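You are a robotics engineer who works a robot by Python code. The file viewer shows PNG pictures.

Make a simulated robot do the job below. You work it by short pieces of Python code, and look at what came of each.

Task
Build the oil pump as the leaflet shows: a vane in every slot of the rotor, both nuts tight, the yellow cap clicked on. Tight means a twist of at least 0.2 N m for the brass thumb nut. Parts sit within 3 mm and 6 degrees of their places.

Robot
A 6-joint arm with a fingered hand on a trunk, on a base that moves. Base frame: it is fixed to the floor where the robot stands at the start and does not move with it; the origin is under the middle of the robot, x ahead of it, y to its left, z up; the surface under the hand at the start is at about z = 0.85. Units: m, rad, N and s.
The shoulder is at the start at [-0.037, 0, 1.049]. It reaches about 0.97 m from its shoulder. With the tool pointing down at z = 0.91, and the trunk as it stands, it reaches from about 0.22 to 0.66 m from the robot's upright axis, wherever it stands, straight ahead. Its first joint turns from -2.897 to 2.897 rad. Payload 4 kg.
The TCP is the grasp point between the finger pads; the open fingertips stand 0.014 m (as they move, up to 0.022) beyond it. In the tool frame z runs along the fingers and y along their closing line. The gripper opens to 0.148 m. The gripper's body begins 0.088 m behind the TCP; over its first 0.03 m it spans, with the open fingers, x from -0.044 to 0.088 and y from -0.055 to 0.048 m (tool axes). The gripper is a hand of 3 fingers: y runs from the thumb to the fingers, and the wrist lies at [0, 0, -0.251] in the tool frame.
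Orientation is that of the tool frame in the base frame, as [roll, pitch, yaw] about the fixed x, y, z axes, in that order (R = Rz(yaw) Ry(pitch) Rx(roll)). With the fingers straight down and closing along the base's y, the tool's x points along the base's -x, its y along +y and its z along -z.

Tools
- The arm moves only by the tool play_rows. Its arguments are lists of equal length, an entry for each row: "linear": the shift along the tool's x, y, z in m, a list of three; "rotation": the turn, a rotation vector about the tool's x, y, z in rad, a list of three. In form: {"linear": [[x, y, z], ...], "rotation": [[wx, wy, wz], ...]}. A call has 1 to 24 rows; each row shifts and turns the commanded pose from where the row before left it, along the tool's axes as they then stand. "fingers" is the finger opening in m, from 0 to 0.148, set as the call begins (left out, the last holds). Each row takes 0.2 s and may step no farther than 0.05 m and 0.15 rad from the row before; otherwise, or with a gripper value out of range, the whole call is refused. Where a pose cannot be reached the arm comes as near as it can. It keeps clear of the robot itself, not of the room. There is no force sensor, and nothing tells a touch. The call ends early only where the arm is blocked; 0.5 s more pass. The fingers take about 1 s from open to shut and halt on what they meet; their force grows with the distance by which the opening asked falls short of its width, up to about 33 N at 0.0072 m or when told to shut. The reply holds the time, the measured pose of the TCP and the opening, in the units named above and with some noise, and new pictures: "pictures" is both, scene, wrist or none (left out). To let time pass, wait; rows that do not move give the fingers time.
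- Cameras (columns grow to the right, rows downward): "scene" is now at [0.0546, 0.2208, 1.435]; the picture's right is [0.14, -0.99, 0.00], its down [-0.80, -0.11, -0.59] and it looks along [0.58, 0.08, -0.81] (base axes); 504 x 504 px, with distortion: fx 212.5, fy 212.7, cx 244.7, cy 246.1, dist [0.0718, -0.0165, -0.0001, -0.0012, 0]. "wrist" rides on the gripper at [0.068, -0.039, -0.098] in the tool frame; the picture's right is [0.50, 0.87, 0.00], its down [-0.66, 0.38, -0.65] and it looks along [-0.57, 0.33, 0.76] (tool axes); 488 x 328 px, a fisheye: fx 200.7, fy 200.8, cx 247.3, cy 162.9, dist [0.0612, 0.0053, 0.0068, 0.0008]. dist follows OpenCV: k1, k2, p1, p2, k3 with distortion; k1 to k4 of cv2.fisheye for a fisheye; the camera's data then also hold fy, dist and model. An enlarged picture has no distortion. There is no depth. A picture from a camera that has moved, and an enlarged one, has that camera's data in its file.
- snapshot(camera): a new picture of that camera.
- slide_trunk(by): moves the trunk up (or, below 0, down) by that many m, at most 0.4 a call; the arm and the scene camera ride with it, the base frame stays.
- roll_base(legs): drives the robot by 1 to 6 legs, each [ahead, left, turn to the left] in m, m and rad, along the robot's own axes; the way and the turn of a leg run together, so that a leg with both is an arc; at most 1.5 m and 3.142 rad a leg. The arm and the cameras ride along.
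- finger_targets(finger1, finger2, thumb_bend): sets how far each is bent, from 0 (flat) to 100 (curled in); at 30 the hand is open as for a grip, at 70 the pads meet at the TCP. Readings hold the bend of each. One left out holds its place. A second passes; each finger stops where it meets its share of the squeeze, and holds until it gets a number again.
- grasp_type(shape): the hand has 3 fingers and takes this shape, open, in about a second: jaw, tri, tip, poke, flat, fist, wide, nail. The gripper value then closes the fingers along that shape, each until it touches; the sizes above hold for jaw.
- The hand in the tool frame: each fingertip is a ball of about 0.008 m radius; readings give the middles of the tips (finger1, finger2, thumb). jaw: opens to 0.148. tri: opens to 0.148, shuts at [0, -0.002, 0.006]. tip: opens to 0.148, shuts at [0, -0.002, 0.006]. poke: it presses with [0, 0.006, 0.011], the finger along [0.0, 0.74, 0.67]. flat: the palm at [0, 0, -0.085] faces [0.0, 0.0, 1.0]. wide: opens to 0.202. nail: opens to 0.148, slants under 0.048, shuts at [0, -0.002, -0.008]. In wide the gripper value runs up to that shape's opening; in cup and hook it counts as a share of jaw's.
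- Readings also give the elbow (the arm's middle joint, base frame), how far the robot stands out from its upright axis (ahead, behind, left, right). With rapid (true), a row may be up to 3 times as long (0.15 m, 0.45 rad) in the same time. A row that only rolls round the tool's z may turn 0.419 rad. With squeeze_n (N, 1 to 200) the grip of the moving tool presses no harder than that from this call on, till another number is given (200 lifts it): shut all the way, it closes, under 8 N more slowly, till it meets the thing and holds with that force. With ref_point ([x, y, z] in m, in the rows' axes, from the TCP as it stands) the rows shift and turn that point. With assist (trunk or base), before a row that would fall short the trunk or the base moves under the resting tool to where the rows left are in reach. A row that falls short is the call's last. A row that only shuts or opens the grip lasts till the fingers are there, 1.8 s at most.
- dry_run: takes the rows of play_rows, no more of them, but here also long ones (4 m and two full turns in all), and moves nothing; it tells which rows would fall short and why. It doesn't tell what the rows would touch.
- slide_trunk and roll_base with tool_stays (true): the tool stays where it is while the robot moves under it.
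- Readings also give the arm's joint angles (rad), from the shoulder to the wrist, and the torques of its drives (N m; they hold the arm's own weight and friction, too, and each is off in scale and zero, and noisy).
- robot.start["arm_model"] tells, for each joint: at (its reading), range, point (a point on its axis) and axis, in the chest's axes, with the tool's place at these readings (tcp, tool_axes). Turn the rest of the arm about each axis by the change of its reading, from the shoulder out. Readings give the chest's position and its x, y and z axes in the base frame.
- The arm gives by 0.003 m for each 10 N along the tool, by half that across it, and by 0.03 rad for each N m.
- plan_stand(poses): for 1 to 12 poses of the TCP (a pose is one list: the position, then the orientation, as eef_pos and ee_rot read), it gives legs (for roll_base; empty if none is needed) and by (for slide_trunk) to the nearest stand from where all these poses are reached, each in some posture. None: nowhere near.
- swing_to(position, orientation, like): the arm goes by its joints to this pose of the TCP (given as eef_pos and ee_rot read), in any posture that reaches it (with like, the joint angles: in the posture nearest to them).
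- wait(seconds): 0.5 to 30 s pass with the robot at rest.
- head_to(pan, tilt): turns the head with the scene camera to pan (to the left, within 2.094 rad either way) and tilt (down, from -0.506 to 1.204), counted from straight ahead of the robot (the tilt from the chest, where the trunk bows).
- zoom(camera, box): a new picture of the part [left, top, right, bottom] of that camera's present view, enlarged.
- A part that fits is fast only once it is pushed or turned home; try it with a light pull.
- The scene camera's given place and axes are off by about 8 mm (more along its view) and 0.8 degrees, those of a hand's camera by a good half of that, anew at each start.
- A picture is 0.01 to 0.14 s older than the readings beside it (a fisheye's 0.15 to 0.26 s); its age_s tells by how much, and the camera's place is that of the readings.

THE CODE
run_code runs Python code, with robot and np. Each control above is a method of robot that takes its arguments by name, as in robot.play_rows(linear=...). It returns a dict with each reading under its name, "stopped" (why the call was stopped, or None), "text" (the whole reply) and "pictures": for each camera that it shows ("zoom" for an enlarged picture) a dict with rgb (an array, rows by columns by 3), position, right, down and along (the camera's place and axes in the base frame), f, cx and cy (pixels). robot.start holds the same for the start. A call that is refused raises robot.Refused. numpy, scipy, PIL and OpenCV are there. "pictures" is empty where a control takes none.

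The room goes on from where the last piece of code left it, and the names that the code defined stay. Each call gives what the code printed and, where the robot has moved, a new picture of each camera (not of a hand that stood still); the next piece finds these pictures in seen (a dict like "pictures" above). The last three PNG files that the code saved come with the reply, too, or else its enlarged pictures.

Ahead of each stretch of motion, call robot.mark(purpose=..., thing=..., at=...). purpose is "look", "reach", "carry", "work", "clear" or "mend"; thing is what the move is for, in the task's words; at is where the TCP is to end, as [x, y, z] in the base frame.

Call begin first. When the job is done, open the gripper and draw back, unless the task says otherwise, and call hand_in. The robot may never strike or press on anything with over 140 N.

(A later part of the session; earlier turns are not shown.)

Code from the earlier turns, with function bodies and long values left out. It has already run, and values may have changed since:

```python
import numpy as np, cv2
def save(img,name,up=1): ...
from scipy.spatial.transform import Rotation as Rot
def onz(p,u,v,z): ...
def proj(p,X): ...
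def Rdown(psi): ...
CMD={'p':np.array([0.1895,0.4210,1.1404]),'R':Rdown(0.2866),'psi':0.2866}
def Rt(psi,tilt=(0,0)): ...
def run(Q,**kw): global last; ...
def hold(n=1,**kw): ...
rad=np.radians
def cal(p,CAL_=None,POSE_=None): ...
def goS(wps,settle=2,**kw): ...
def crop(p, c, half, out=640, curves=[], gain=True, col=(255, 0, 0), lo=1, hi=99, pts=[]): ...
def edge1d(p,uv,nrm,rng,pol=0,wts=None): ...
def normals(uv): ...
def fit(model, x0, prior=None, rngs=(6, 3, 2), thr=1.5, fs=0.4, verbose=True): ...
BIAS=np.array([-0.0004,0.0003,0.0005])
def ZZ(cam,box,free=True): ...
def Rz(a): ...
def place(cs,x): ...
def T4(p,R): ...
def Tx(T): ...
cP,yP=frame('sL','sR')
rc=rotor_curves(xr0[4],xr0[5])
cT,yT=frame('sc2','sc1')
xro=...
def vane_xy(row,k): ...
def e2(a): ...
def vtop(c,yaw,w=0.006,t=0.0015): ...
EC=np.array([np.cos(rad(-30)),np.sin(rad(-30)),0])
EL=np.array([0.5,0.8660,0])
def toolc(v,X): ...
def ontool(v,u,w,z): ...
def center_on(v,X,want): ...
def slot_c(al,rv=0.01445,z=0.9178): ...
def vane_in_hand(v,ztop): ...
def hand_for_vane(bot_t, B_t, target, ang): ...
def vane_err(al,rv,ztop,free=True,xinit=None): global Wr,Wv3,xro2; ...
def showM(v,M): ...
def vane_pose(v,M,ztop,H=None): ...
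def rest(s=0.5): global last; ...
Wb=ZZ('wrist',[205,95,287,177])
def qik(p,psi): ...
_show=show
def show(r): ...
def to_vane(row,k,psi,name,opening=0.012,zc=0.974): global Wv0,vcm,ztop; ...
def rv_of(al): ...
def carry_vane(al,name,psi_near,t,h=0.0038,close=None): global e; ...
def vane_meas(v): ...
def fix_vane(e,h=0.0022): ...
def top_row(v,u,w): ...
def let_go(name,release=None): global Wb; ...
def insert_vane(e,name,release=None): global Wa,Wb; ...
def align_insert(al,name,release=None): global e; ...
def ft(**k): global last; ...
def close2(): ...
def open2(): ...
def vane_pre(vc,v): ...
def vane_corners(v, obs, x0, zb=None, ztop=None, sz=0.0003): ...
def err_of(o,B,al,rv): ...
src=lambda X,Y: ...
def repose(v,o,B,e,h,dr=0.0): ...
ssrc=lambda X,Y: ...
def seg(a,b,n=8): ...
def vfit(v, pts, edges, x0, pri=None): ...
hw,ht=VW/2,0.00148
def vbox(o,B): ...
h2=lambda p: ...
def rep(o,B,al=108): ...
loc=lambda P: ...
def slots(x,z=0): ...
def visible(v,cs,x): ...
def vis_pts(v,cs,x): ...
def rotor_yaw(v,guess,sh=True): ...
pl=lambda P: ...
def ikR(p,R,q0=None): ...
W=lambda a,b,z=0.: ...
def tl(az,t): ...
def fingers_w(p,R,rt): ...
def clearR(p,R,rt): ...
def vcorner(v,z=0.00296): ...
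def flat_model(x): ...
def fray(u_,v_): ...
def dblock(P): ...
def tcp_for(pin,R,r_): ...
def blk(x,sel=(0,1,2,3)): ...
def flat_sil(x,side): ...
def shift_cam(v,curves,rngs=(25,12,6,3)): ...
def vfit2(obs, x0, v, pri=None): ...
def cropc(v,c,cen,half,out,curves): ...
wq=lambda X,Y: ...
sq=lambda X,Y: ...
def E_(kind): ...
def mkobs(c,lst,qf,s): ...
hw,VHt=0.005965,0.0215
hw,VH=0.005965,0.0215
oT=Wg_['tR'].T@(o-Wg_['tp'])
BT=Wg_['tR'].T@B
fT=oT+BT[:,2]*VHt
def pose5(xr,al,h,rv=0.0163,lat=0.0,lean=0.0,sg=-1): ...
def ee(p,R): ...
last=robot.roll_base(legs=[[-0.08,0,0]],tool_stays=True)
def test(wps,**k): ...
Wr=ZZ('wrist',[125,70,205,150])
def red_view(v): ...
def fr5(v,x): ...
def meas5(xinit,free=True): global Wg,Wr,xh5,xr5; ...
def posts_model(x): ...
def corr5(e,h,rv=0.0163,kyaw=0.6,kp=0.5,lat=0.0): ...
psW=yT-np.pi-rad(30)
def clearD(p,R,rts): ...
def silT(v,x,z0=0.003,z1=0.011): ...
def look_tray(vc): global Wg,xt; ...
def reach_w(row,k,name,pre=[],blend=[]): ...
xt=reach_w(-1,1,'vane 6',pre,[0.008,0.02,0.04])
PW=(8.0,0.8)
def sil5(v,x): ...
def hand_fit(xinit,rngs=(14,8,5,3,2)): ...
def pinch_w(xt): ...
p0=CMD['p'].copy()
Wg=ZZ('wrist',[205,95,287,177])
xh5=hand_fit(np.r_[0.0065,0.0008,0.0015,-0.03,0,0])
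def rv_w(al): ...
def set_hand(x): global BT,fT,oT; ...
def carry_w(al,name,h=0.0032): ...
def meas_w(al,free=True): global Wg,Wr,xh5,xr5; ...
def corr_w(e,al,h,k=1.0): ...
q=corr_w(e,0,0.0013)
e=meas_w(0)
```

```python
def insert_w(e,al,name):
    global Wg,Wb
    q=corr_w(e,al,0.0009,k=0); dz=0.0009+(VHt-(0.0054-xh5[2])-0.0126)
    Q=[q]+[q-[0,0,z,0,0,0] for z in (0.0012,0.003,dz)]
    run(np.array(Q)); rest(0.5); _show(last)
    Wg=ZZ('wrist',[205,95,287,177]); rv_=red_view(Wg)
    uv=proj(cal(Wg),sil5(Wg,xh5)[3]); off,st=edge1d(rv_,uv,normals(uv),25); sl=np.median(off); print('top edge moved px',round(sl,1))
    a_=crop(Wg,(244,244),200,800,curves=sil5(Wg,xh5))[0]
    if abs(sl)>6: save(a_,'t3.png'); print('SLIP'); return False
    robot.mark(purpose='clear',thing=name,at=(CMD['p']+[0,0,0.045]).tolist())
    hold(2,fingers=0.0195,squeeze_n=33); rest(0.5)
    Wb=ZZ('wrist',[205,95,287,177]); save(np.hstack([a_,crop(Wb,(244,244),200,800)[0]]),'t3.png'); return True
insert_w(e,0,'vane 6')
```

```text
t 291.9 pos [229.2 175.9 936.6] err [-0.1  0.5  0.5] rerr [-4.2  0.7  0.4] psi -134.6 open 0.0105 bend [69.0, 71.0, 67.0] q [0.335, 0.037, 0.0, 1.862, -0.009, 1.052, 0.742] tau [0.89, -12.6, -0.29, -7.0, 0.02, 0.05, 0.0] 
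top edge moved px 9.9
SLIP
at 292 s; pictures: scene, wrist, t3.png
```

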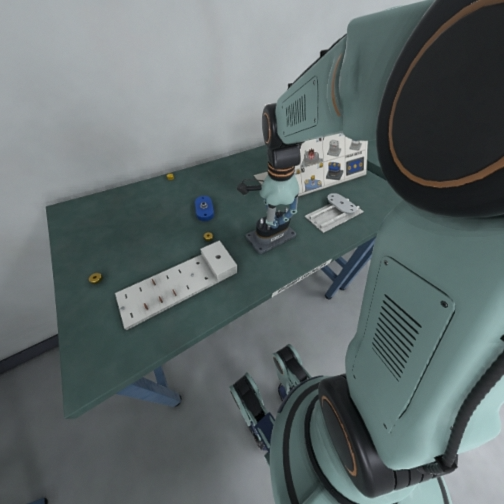

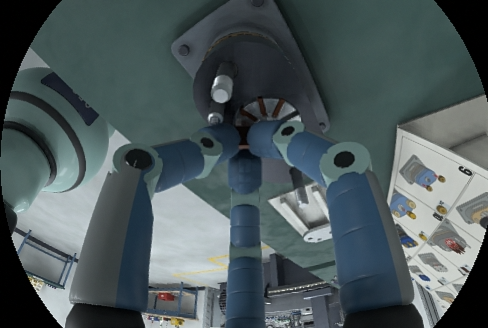

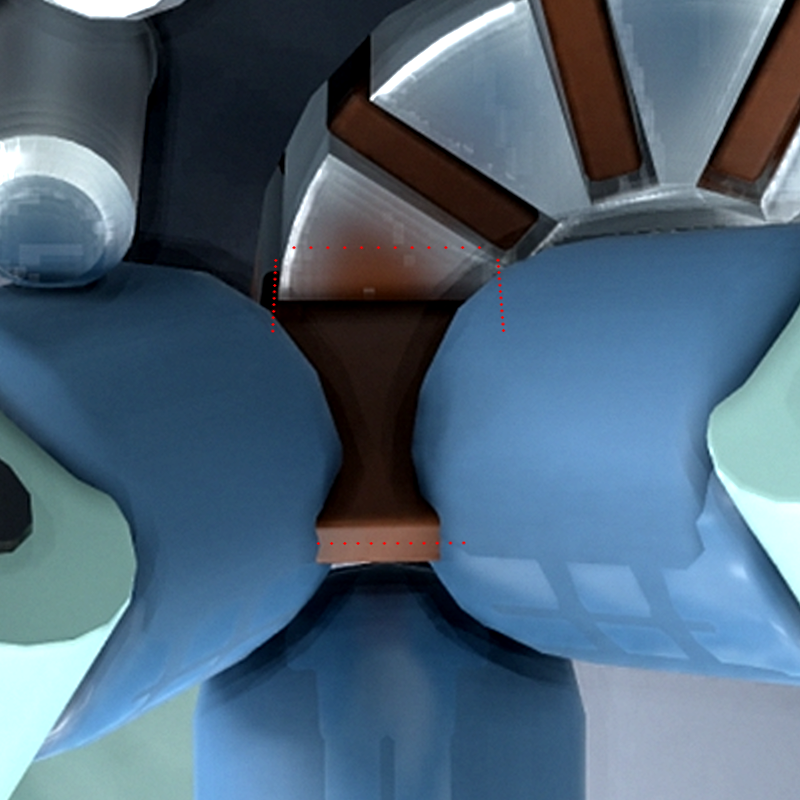

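```python
robot.mark(purpose='clear',thing='vane 6',at=(CMD['p']+[0,0,0.045]).tolist())
hold(2,fingers=0.0195,squeeze_n=33); rest(0.5); print(last['fingertips'])
Wb=ZZ('wrist',[205,95,287,177]); save(crop(Wb,(244,244),200,800)[0],'t3.png')
```

```text
[[0.0143, 0.0069, 0.0052], [-0.0143, 0.0081, 0.0047], [-0.0001, -0.016, 0.0056]]
at 294 s; pictures: scene, wrist, t3.png
```

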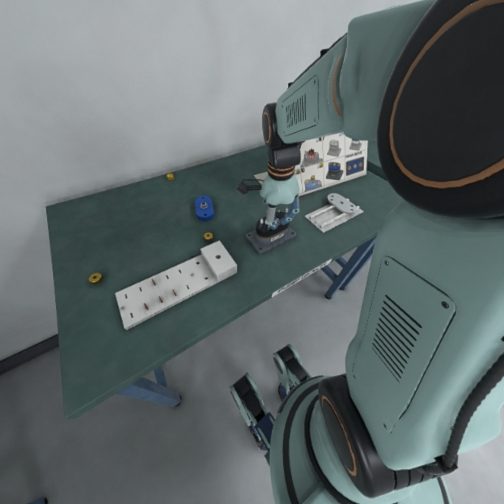

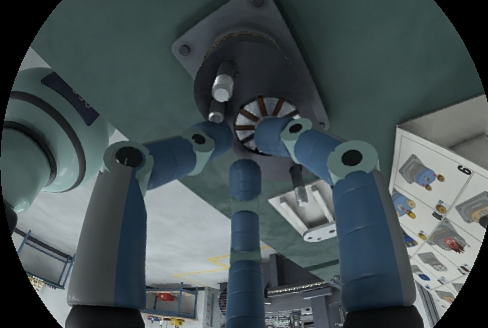

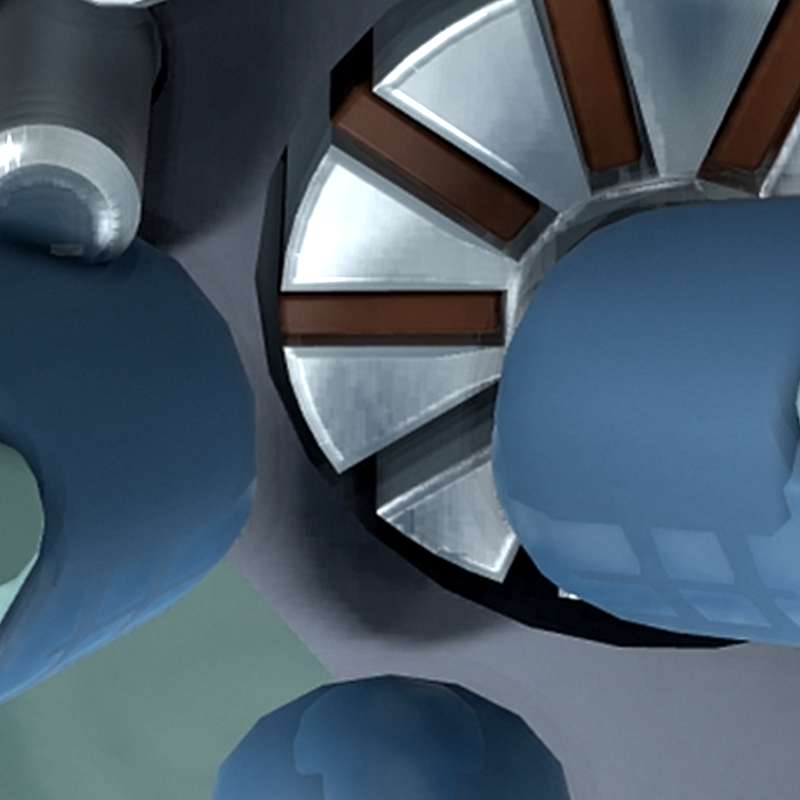

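```python
p0=CMD['p'].copy(); sh=-CMD['R']@EC*0.003
xt=reach_w(1,1,'vane 7',[(p0+sh+[0,0,0.003],CMD['psi'],CMD['tilt']),(np.r_[(p0+sh)[:2],0.986],CMD['psi'],(0,0))],[0.002,0.022])
```

```text
t 297.8 pos [116.9 473.2 877.4] err [ 0.4 -0.6 -0.4] rerr [-3.3 -0.9  1.5] psi -103.1 open 0.0223 bend [64.0, 64.0, 64.0] q [-0.457, 0.086, 0.0, 1.998, -0.122, 0.874, 1.042] tau [-0.69, -12.03, -0.28, -5.83, 0.1, 0.14, 0.01] 
[[0.0177, 0.0101, 0.0059], [-0.0177, 0.0097, 0.0059], [-0.0006, -0.019, 0.006]]
n 30 inl 1.0 med 0.04 x [ 7.45  0.68  2.26  1.65 -0.92  3.6 ] sd [ 0.18  0.03  0.23 22.87  3.88  5.34]
at 298 s; pictures: scene, wrist, t3.png
```

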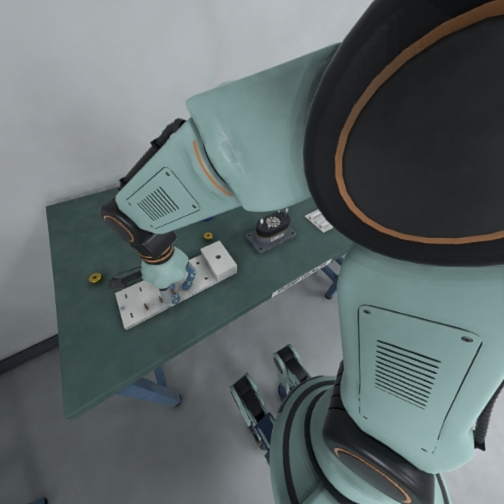

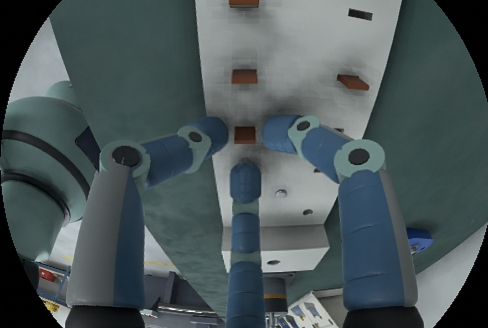

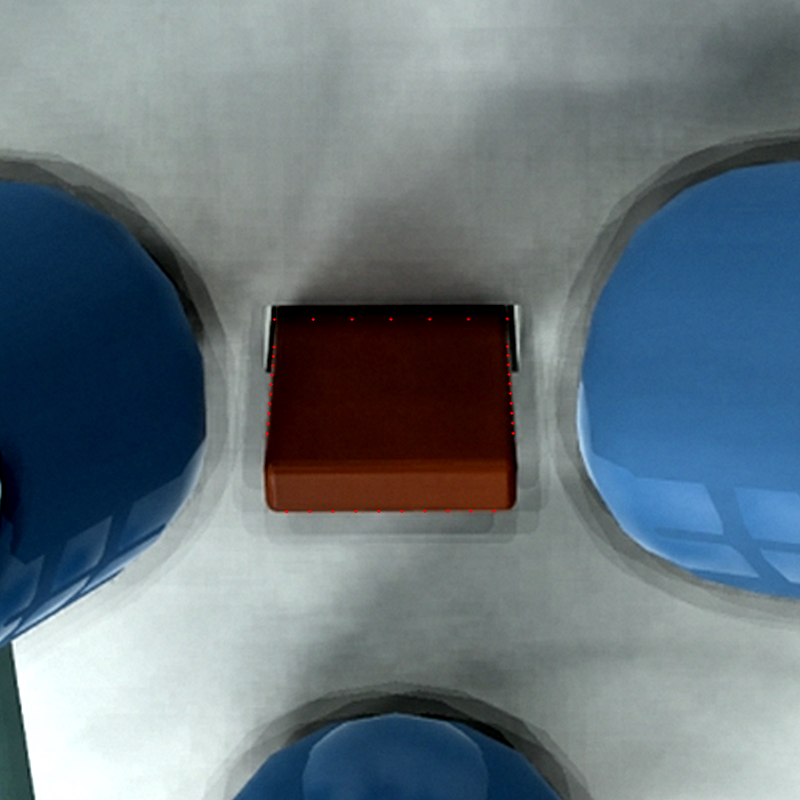

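```python
def pinch_w(xt):
    R=CMD['R']; p=CMD['p']+R@((xt[0]-PW[0]*1e-3)*EC+(xt[1]-PW[1]*1e-3)*EL); p[2]=CMD['p'][2]-(xt[2]-0.0024)
    Qr=lambda p:np.r_[p,CMD['psi'],0,0]
    if np.linalg.norm(p-CMD['p'])>0.0007: run(np.array([Qr(p)]))
    s=R@EC*0.001
    run(np.array([Qr(p),Qr(p+0.6*s),Qr(p+1.2*s)]),fingers=0.010,squeeze_n=5); print(last['fingertips'])
def carry_w(al,name,h=0.0032):
    global xh5
    xh5=np.r_[0.0062,0.0007,0.0017,-0.07,0.005,0.012]
    set_hand(xh5); p,ps,t,R=pose5(xro,al,h,rv_w(al),sg=-1); ps+=2*np.pi*np.round((psW-ps)/(2*np.pi)); p=p-BIAS; p0=CMD['p'].copy()
    print('psi',np.degrees(ps),'tilt',t,clearD(p+BIAS-[0,0,h+0.0045],R,(13.2,8,13.2)))
    robot.mark(purpose='carry',thing=name,at=(p-[0,0,h+0.0045]).tolist())
    goS([(p0+[0,0,0.016],CMD['psi']),(np.r_[p0[:2],0.985],CMD['psi']),(np.r_[p[:2],0.985],ps,t),(p,ps,t)],blend=[0.001,0.06,0.022],vstart=0.003,vend=0.004,acc=0.012,settle=0)
    rest(0.6); _show(last)
    global Wg
    Wg=ZZ('wrist',[205,95,287,177]); xh5=hand_fit(xh5,(18,10,5,3,2))
xro[:]=np.r_[0.2462,0.1781,0.9183,xr5[3]]
pinch_w(xt); carry_w(36,'vane 7'); e=meas_w(36)
```

```text
[[0.0114, 0.0082, 0.0056], [-0.0068, 0.0039, 0.0033], [-0.0001, -0.0128, 0.0047]]
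psi -98.47461808596985 tilt [-0.0633 -0.0303] ['f1:18.9(post2,h6)', 'f2:8.0(post1,h22)', 'th:19.3(post2,h6)']
t 302.8 pos [233.3 166.9 944.1] err [-1.2  0.2 -0.5] rerr [-4.5  2.5 -0.8] psi -98.5 open 0.0132 bend [67.0, 71.0, 66.0] q [0.365, 0.017, 0.0, 1.862, 0.009, 1.031, 0.073] tau [0.96, -12.24, -0.34, -6.95, 0.06, 0.02, 0.02] 
n 47 inl 0.98 med 0.15 x [  5.65   0.87   1.   -81.38   2.69  20.95] sd [0.14 0.09 0.18 2.25 5.32 5.82]
n 69 inl 0.86 med 0.23 x [ 246.1   178.47  917.66 2876.67] sd [0.03 0.04 0.09 0.92]
n 47 inl 0.98 med 0.15 x [  5.67   0.85   0.98 -81.15   1.47  20.13] sd [0.14 0.09 0.18 2.25 5.4  5.85]
{'rad': 14.11, 'lat': -0.57, 'h': 4.22, 'yaw': 7.22, 'roll': 8.27, 'pitch': -0.78} want 14.63
at 303 s; pictures: scene, wrist, t3.png
```

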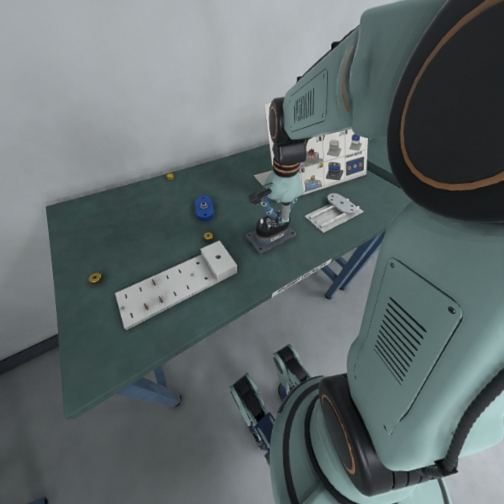

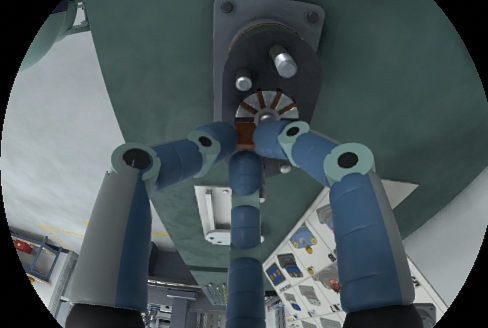

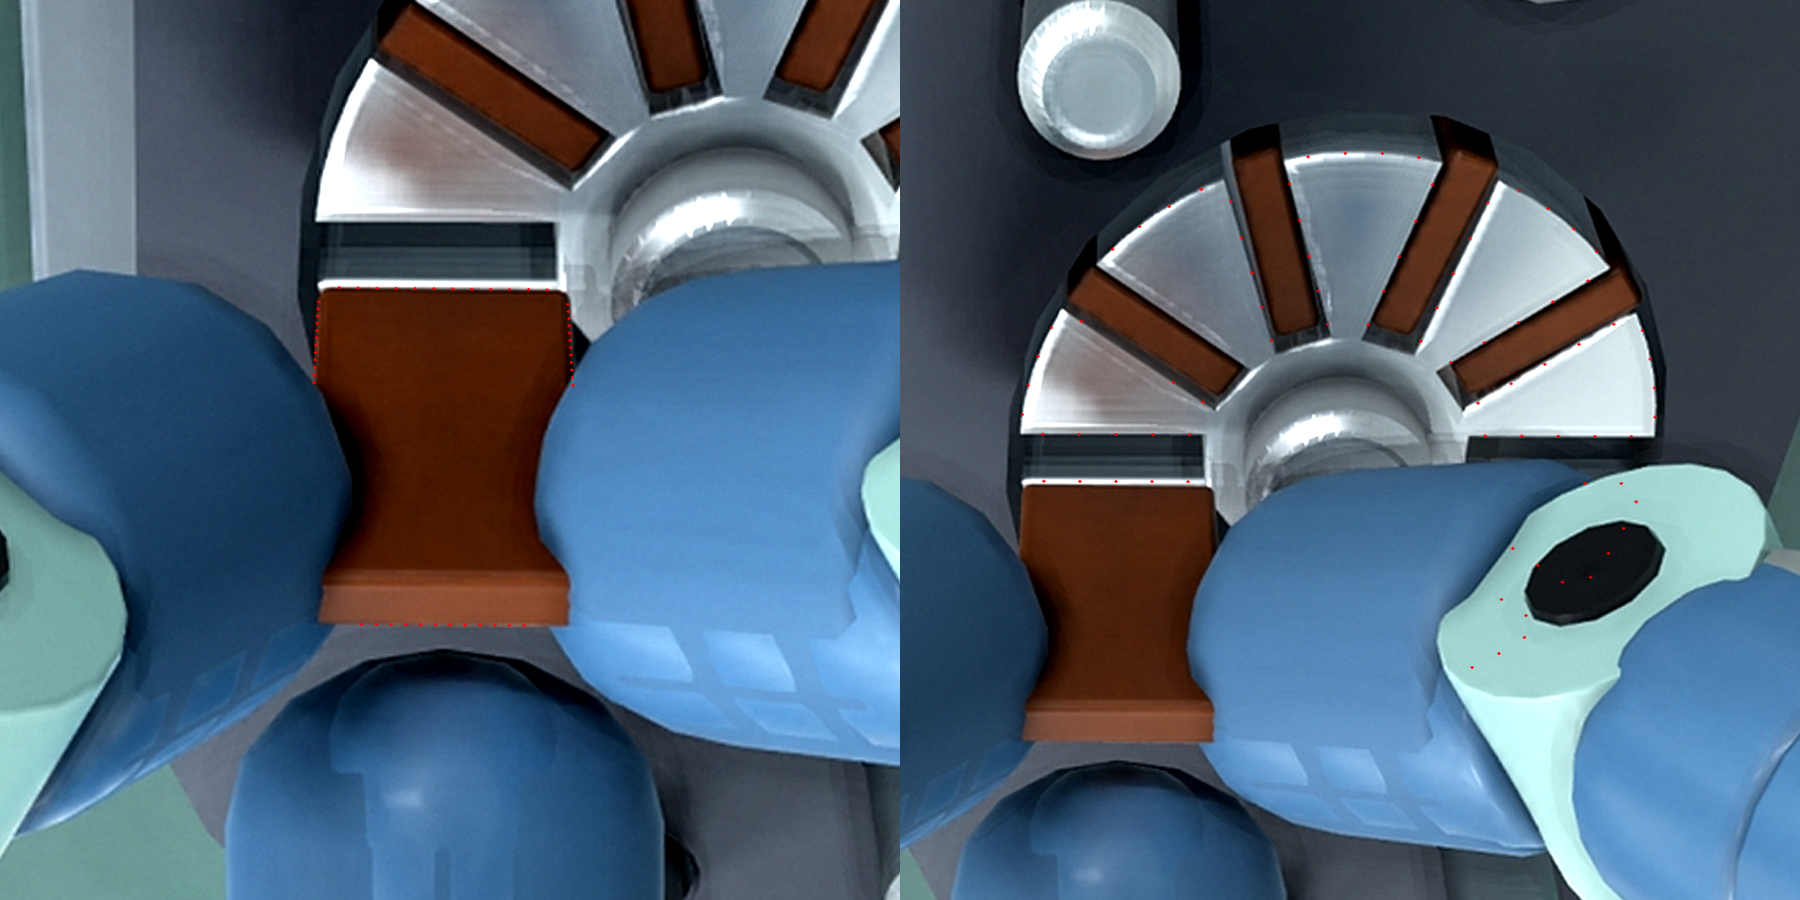

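```python
q=corr_w(e,36,0.0012,k=0); r=run(np.array([q])); rest(0.6); _show(last); e=meas_w(36)
```

```text
t 303.8 pos [233.7 168.1 942.8] err [-0.1  1.1  1.2] rerr [-4.5  2.5 -0.8] psi -98.5 open 0.0132 bend [67.0, 71.0, 66.0] q [0.363, 0.019, 0.0, 1.871, 0.007, 1.023, 0.075] tau [0.91, -11.98, -0.27, -6.94, 0.05, 0.03, 0.03] 
n 55 inl 0.85 med 0.23 x [ 246.86  178.85  918.39 2876.74] sd [0.03 0.04 0.09 1.15]
n 47 inl 0.96 med 0.15 x [  5.69   0.86   0.95 -81.94   2.18  22.29] sd [0.14 0.09 0.19 2.28 5.38 5.65]
{'rad': 14.96, 'lat': 0.1, 'h': 1.28, 'yaw': 9.53, 'roll': 8.94, 'pitch': -0.13} want 14.63
at 304 s; pictures: scene, wrist, t3.png
```

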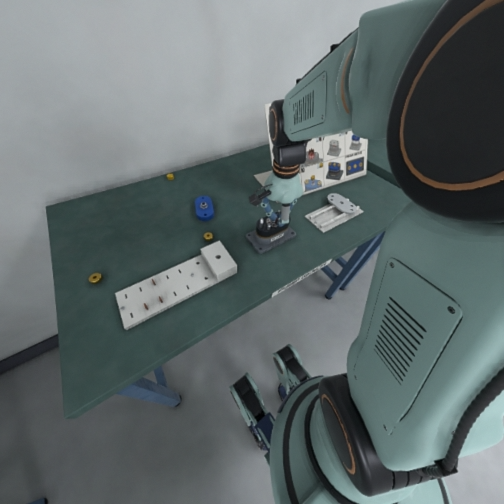

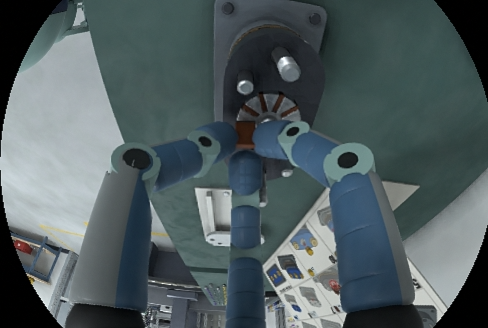

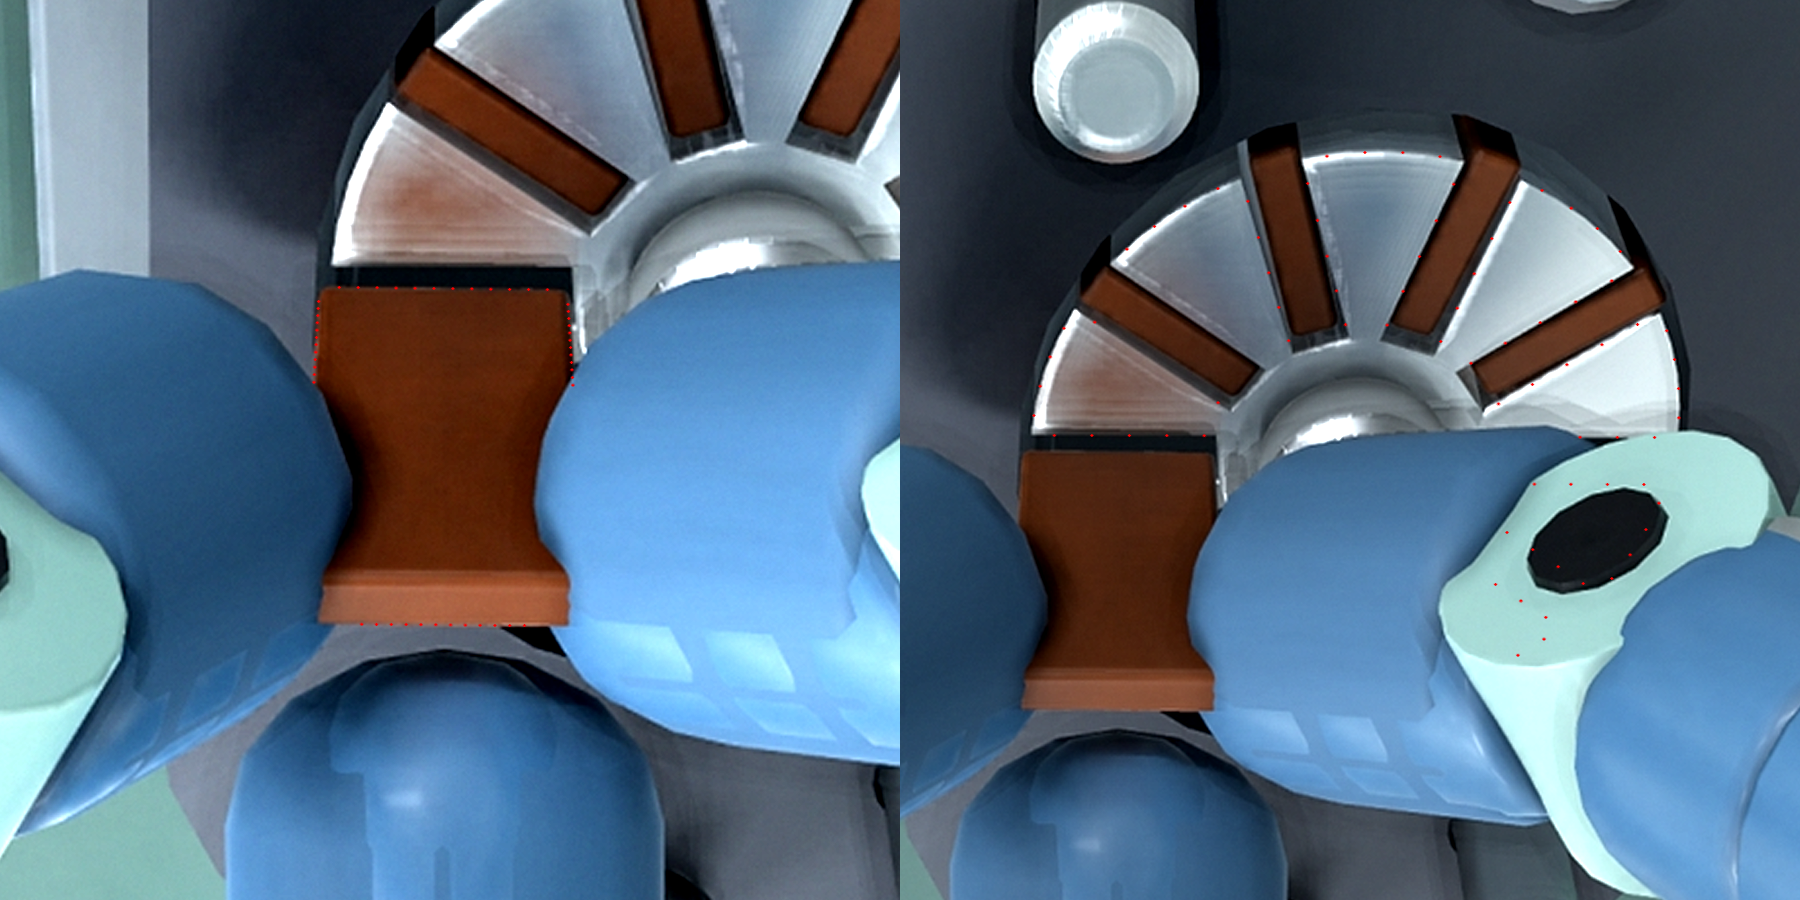

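```python
def insert_w(e,al,name,lim=14):
    global Wg,Wb
    q=corr_w(e,al,0.0007,k=0); dz=0.0007+(VHt-(0.0054-xh5[2])-0.0130)
    Q=[q]+[q-[0,0,z,0,0,0] for z in (0.0012,0.0028,dz)]
    run(np.array(Q)); rest(0.5); _show(last)
    Wg=ZZ('wrist',[205,95,287,177]); rv_=red_view(Wg)
    uv=proj(cal(Wg),sil5(Wg,xh5)[3]); off,st=edge1d(rv_,uv,normals(uv),35); sl=np.median(off); print('top edge moved px',round(sl,1))
    a_=crop(Wg,(244,244),200,800,curves=sil5(Wg,xh5))[0]
    if abs(sl)>lim: save(a_,'t3.png'); print('SLIP'); return False
    robot.mark(purpose='clear',thing=name,at=(CMD['p']+[0,0,0.045]).tolist())
    hold(2,fingers=0.0195,squeeze_n=33); rest(0.5)
    Wb=ZZ('wrist',[205,95,287,177]); save(np.hstack([a_,crop(Wb,(244,244),200,800)[0]]),'t3.png'); return True
e2_=dict(e); e2_['rad']=rv_w(36)+0.0001; e2_['lat']=0
insert_w(e2_,36,'vane 7',8)
```

```text
t 305.5 pos [234.7 166.6 937.6] err [ 0.8 -0.5  1.3] rerr [-3.7  1.4  1.2] psi -98.5 open 0.0137 bend [67.0, 71.0, 66.0] q [0.363, 0.026, 0.0, 1.878, 0.009, 1.009, 0.075] tau [1.0, -11.19, -0.16, -5.94, 0.05, 0.08, 0.0] 
top edge moved px -1.0
at 308 s; pictures: scene, wrist, t3.png
```

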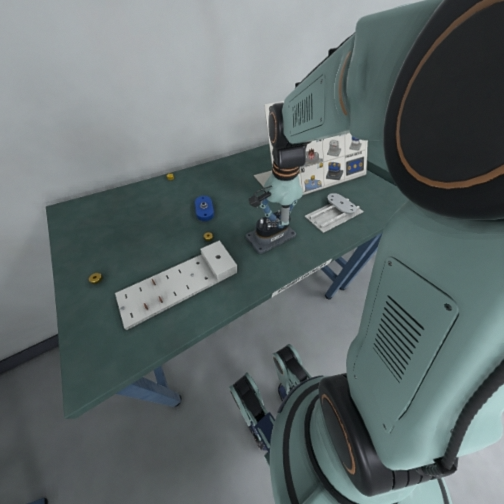

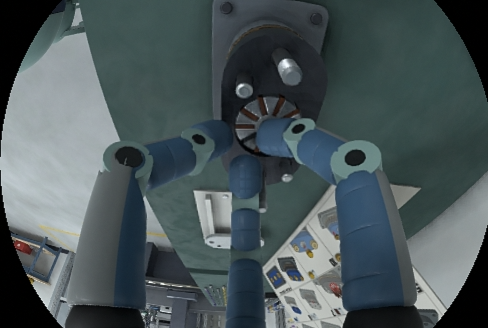

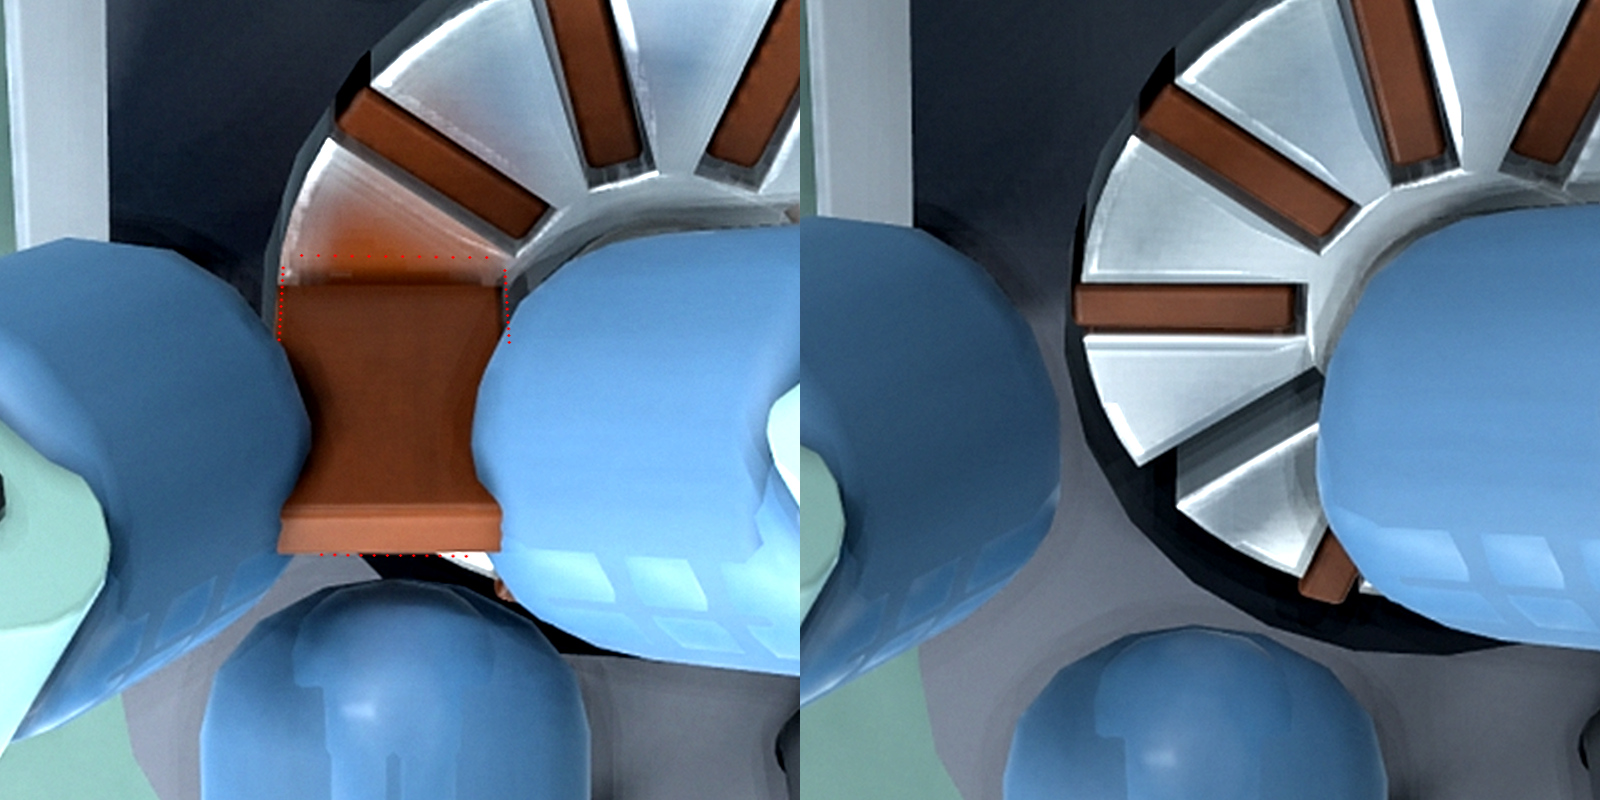

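```python
xt=reach_w(-1,2,'vane 8')
ok=abs(xt[0]-0.008)<0.0025 and abs(xt[1]-0.0008)<0.002 and abs(xt[2]-0.002)<0.0015
if ok:
    pinch_w(xt); carry_w(72,'vane 8'); e=meas_w(72)
```

```text
t 311.8 pos [160.1 522.4 877.5] err [-0.1 -0.2 -0.3] rerr [-3.3 -0.9  0.5] psi -103.1 open 0.0232 bend [64.0, 64.0, 64.0] q [-0.475, 0.236, 0.0, 1.77, -0.12, 0.955, 1.051] tau [-1.17, -14.6, -0.25, -6.57, 0.15, 0.08, 0.02] 
[[0.0168, 0.0086, 0.0057], [-0.0161, 0.01, 0.0065], [-0.0001, -0.0186, 0.0065]]
n 30 inl 1.0 med 0.17 x [ 6.57  1.11  2.05 -3.98 -2.67 -5.83] sd [ 0.19  0.03  0.23 23.45  4.06  5.84]
[[0.0104, 0.0077, 0.0047], [-0.0055, 0.0035, 0.0024], [-0.0004, -0.0126, 0.0043]]
psi -62.47461808596983 tilt [-0.0334 -0.0618] ['f1:17.4(post0,h30)', 'f2:1.4(post1,h22)', 'th:20.6(post1,h0)']
t 317.8 pos [244.1 160.7 944.8] err [ 1.1 -0.5  0.2] rerr [-4.3 -0.2 -2.2] psi -62.5 open 0.0088 bend [67.0, 67.0, 68.0] q [0.4, 0.026, 0.0, 1.857, 0.059, 1.002, -0.609] tau [1.02, -12.47, -0.16, -6.91, 0.08, 0.03, 0.04] 
n 16 inl 0.88 med 0.04 x [  7.3   -0.09   1.39 -57.41 -24.71  -9.8 ] sd [ 1.07  0.28  0.56 61.94 17.73 12.42]
n 88 inl 0.93 med 0.15 x [ 245.85  178.72  918.45 2878.3 ] sd [0.04 0.02 0.06 0.67]
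n 17 inl 0.88 med 0.16 x [  6.99  -0.94   1.6  -64.66 -80.35 -38.32] sd [ 0.89  0.26  0.59 54.57 16.51 13.86]
{'rad': 14.91, 'lat': -1.25, 'h': 3.2, 'yaw': -47.51, 'roll': -4.67, 'pitch': -82.92} want 15.22
at 318 s; pictures: scene, wrist, t3.png
```

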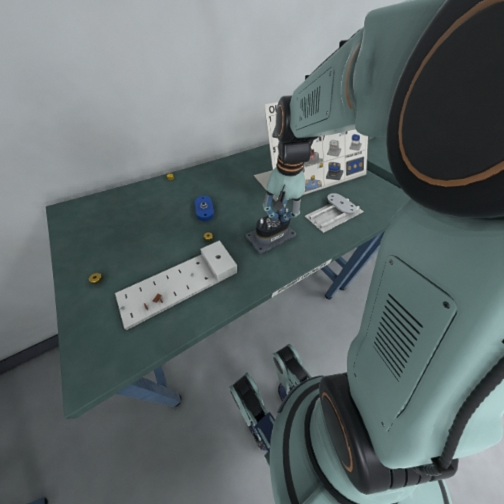

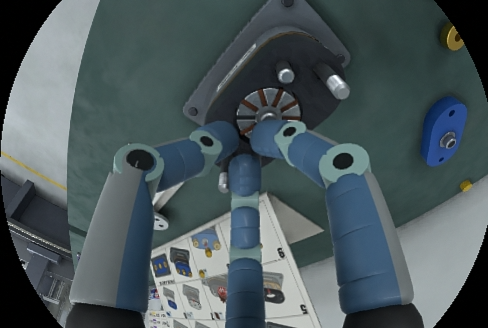

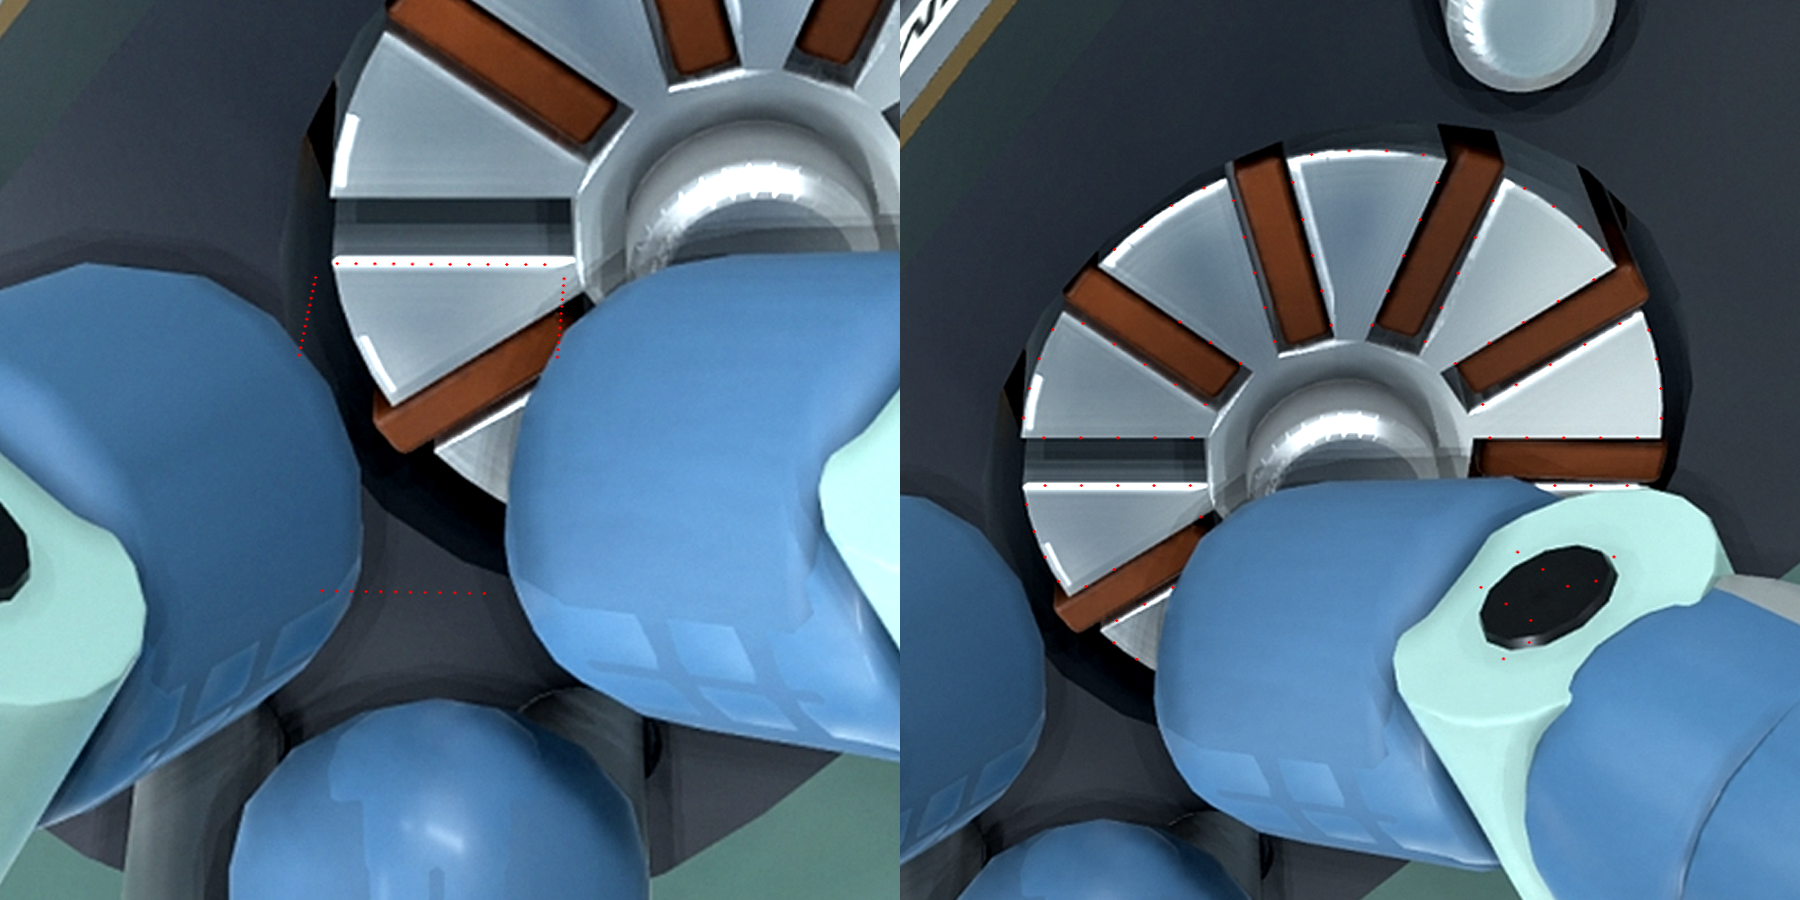

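```python
St=ZZ('scene',[135,275,181,321]); save(crop(St,(252,252),252,1008)[0],'t3.png')
```

```text
at 318 s; pictures: t3.png
```

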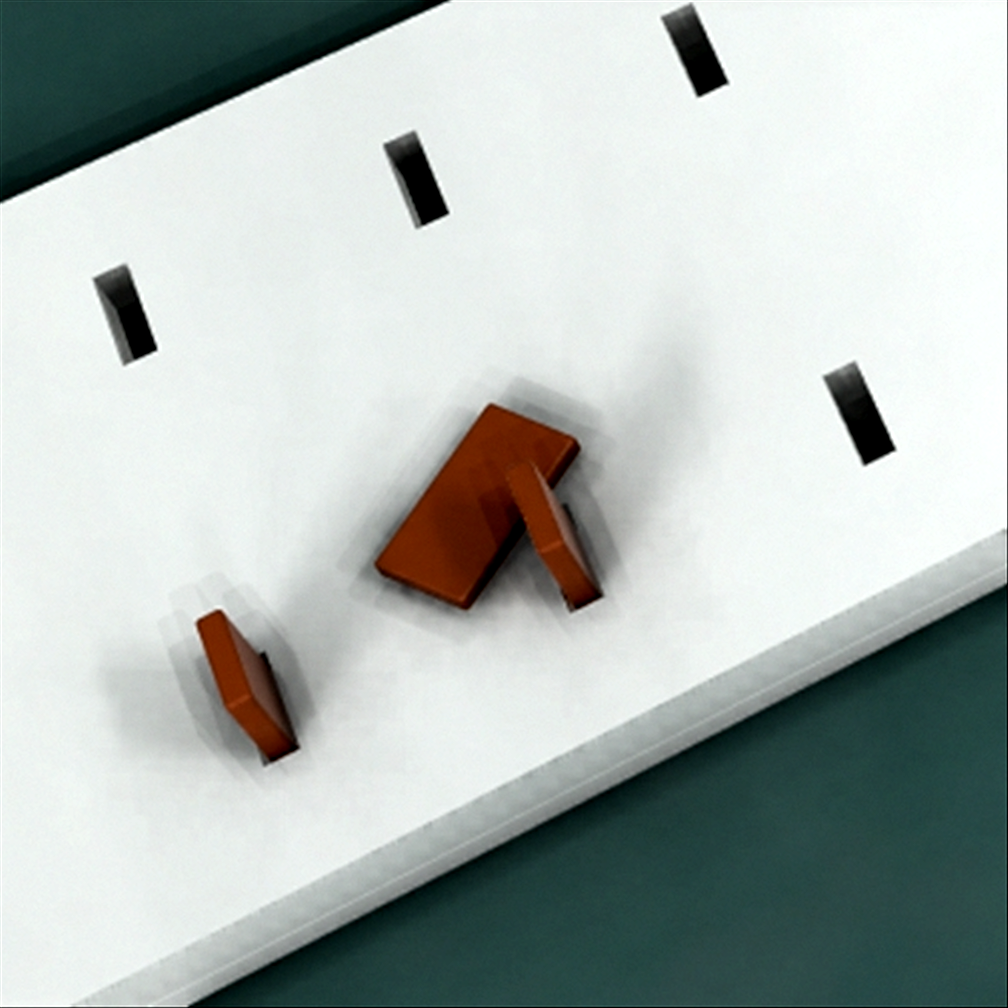

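```python
c=cal(St); tf=lambda P:(Rz(yT).T@(P-cT)*1e3)[:2]
refs=[((416,179),(-1,2)),((125,314),(-1,3)),((695,50),(-1,1)),((860,413),(1,1))]
off=np.mean([tf(vane_xy(*rk))-tf(onz(c,q[0]/2,q[1]/2,0.8628)) for q,rk in refs],0); print(off,[ (tf(vane_xy(*rk))-tf(onz(c,q[0]/2,q[1]/2,0.8628))).round(1) for q,rk in refs])
Pf=np.array([tf(onz(c,q[0]/2,q[1]/2,0.86576))+off for q in [(491,402),(582,441),(467,601),(374,564)]]); print(Pf.round(1),np.linalg.norm(np.diff(np.vstack([Pf,Pf[:1]]),axis=0),axis=1))
print([tf(vane_xy(1,k)) for k in (2,3)])
cf=Pf.mean(0); ax=Pf[2]+Pf[3]-Pf[0]-Pf[1]; af=np.arctan2(ax[1],ax[0]); print(cf,np.degrees(af))
def dvane(P,k):
    c_=tf(vane_xy(1,k)); return np.linalg.norm(np.maximum(np.abs(P[:,:2]-c_)-[1.5,6],0).tolist() and np.c_[np.maximum(np.abs(P[:,:2]-c_)-[1.5,6],0),np.maximum(P[:,2]-13.1,0)],axis=1)
for s in (1,-1):
    a0=af+s*np.pi/2; hc=cf-4*e2(a0)[:2]
    for d in (0,120,240):
        t=np.linspace(0,1,15)[:,None]; a=a0+rad(d); P=np.c_[hc+(21+27*t)*e2(a)[:2],8+10*t]
        print(s,d,round(np.degrees(a+yT))%360,[round((dvane(P,k)-9.5).min(),1) for k in (2,3)])
```

```text
[ 0.0572 -0.0389] [array([ 0.1, -0. ]), array([0. , 0.1]), array([ 0.1, -0.1]), array([ 0.1, -0.1])]
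[[ 6.7  6.7]
 [-0.6 16.8]
 [16.5 28.9]
 [23.9 19.2]] [12.4106 20.9374 12.1899 21.3258]
[array([ 5.5, 28. ]), array([39.5, 28. ])]
[11.647  17.8941] 35.72686644134708
1 0 233 [np.float64(-7.2), np.float64(26.8)]
1 120 353 [np.float64(17.0), np.float64(32.5)]
1 240 113 [np.float64(18.9), np.float64(-4.8)]
-1 0 53 [np.float64(13.6), np.float64(14.8)]
-1 120 173 [np.float64(3.1), np.float64(11.4)]
-1 240 293 [np.float64(6.4), np.float64(40.2)]
at 318 s; pictures: none, as the robot has not moved
```

```python
xro[:]=np.r_[0.2461,0.1786,0.9183,xr5[3]]
vcen=cT+Rz(yT)@np.r_[cf*1e-3,0]; vcen[2]=0.86576; av=af+yT; psN=av-np.pi/2-rad(30); print(np.degrees(psN))
pN=vcen-0.004*e2(psN+rad(30)); g=pN-BIAS
robot.mark(purpose='mend',thing='vane 8 (lying flat on the tray)',at=[pN[0],pN[1],0.862])
r=goS([(CMD['p']+[0,0,0.045],CMD['psi'])],vstart=0.006,acc=0.012,settle=0)
last=robot.grasp_type(shape='nail')
r=goS([(np.array([0.20,0.33,0.99]),rad(-25)),(np.r_[g[:2],0.95],psN),(np.r_[g[:2],0.879],psN)],blend=[0.05,0.04],vend=0.004,acc=0.012,settle=0,fingers=0.026,squeeze_n=33)
rest(0.6); _show(last); print(last['fingertips'])
Wt4=ZZ('wrist',[195,85,297,187]); save(crop(Wt4,(244,244),244,976)[0],'t2.png')
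```

```text
22.590237332380823
t 324.0 pos [110.3 519.  878.4] err [-0.3 -0.9 -0.6] rerr [-8.4  3.   0.3] psi 22.6 open 0.0252 bend [68.0, 68.0, 56.0] q [-0.548, 0.157, 0.0, 1.901, -0.14, 0.915, -1.056] tau [-1.04, -13.77, -0.31, -6.52, 0.08, 0.09, 0.0] 
[[0.0179, 0.0117, -0.0079], [-0.0178, 0.0113, -0.0085], [0.0006, -0.0211, -0.0084]]
at 324 s; pictures: scene, wrist, t2.png
```

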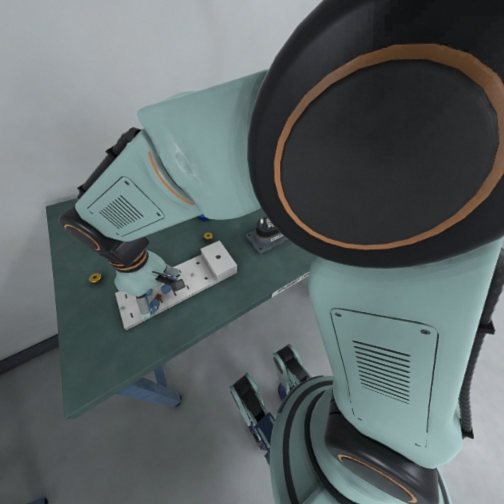

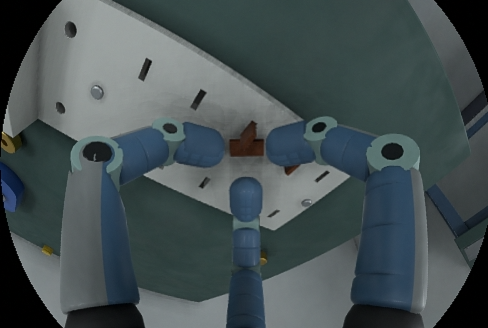

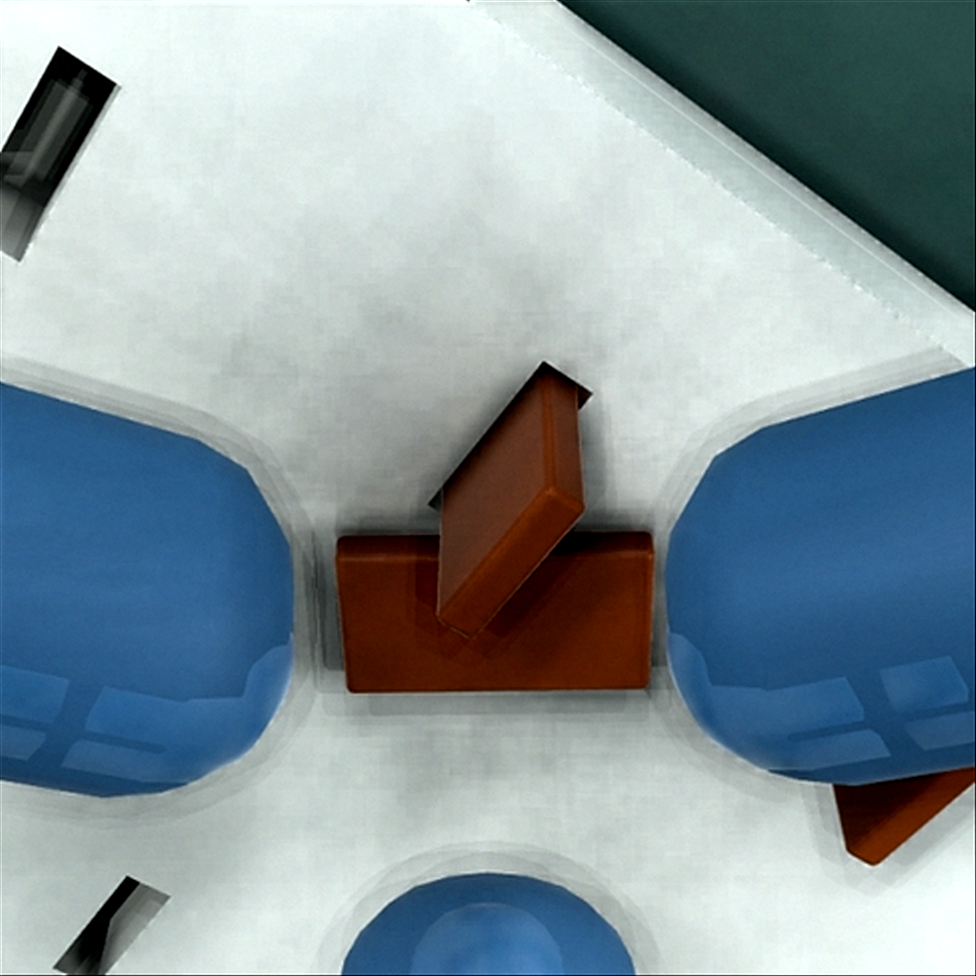

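```python
c=cal(Wt4); Pq=[onz(c,q[0]/2,q[1]/2,0.86576) for q in [(335,560),(655,557),(650,690),(348,693)]]
print(np.linalg.norm(np.diff(np.array(Pq+Pq[:1]),axis=0),axis=1)*1e3); tv=toolc(Wt4,np.mean(Pq,0)); print(tv)
print([toolc(Wt4,onz(c,q[0]/2,q[1]/2,0.8759)).round(1) for q in [(551,484),(586,510),(468,638),(437,615)]])
d=Rdown(psN)@((tv[0]+4.3)*EC+(tv[1]-0.5)*EL)*1e-3; xy=(CMD['p']+d)[:2]; print(d)
r=run(np.array([np.r_[xy,z,psN,0,0] for z in (0.876,0.870,0.865,0.8628,0.8618)])); rest(0.5); _show(last)
Wt4=ZZ('wrist',[195,95,297,197],False); save(crop(Wt4,(244,244),244,976)[0],'t2.png')
```

```text
[21.5269 11.4294 21.5542 11.4495]
[-4.969   1.702  12.5841]
[array([13. ,  4.9,  2.5]), array([11.2,  7. ,  2.5]), array([ 1.7, -0.1,  2.5]), array([ 3.5, -2. ,  2.5])]
[-0.0005  0.0013  0.    ]
t 325.9 pos [110.2 520.5 861.9] err [ 0.2 -0.7  0.1] rerr [-6.5  3.8  0.3] psi 22.6 open 0.0264 bend [68.0, 68.0, 56.0] q [-0.546, 0.183, 0.0, 1.918, -0.141, 0.874, -1.049] tau [-0.9, -12.74, -0.17, -5.72, 0.02, 0.08, 0.01]
at 326 s; pictures: scene, wrist, t2.png
```

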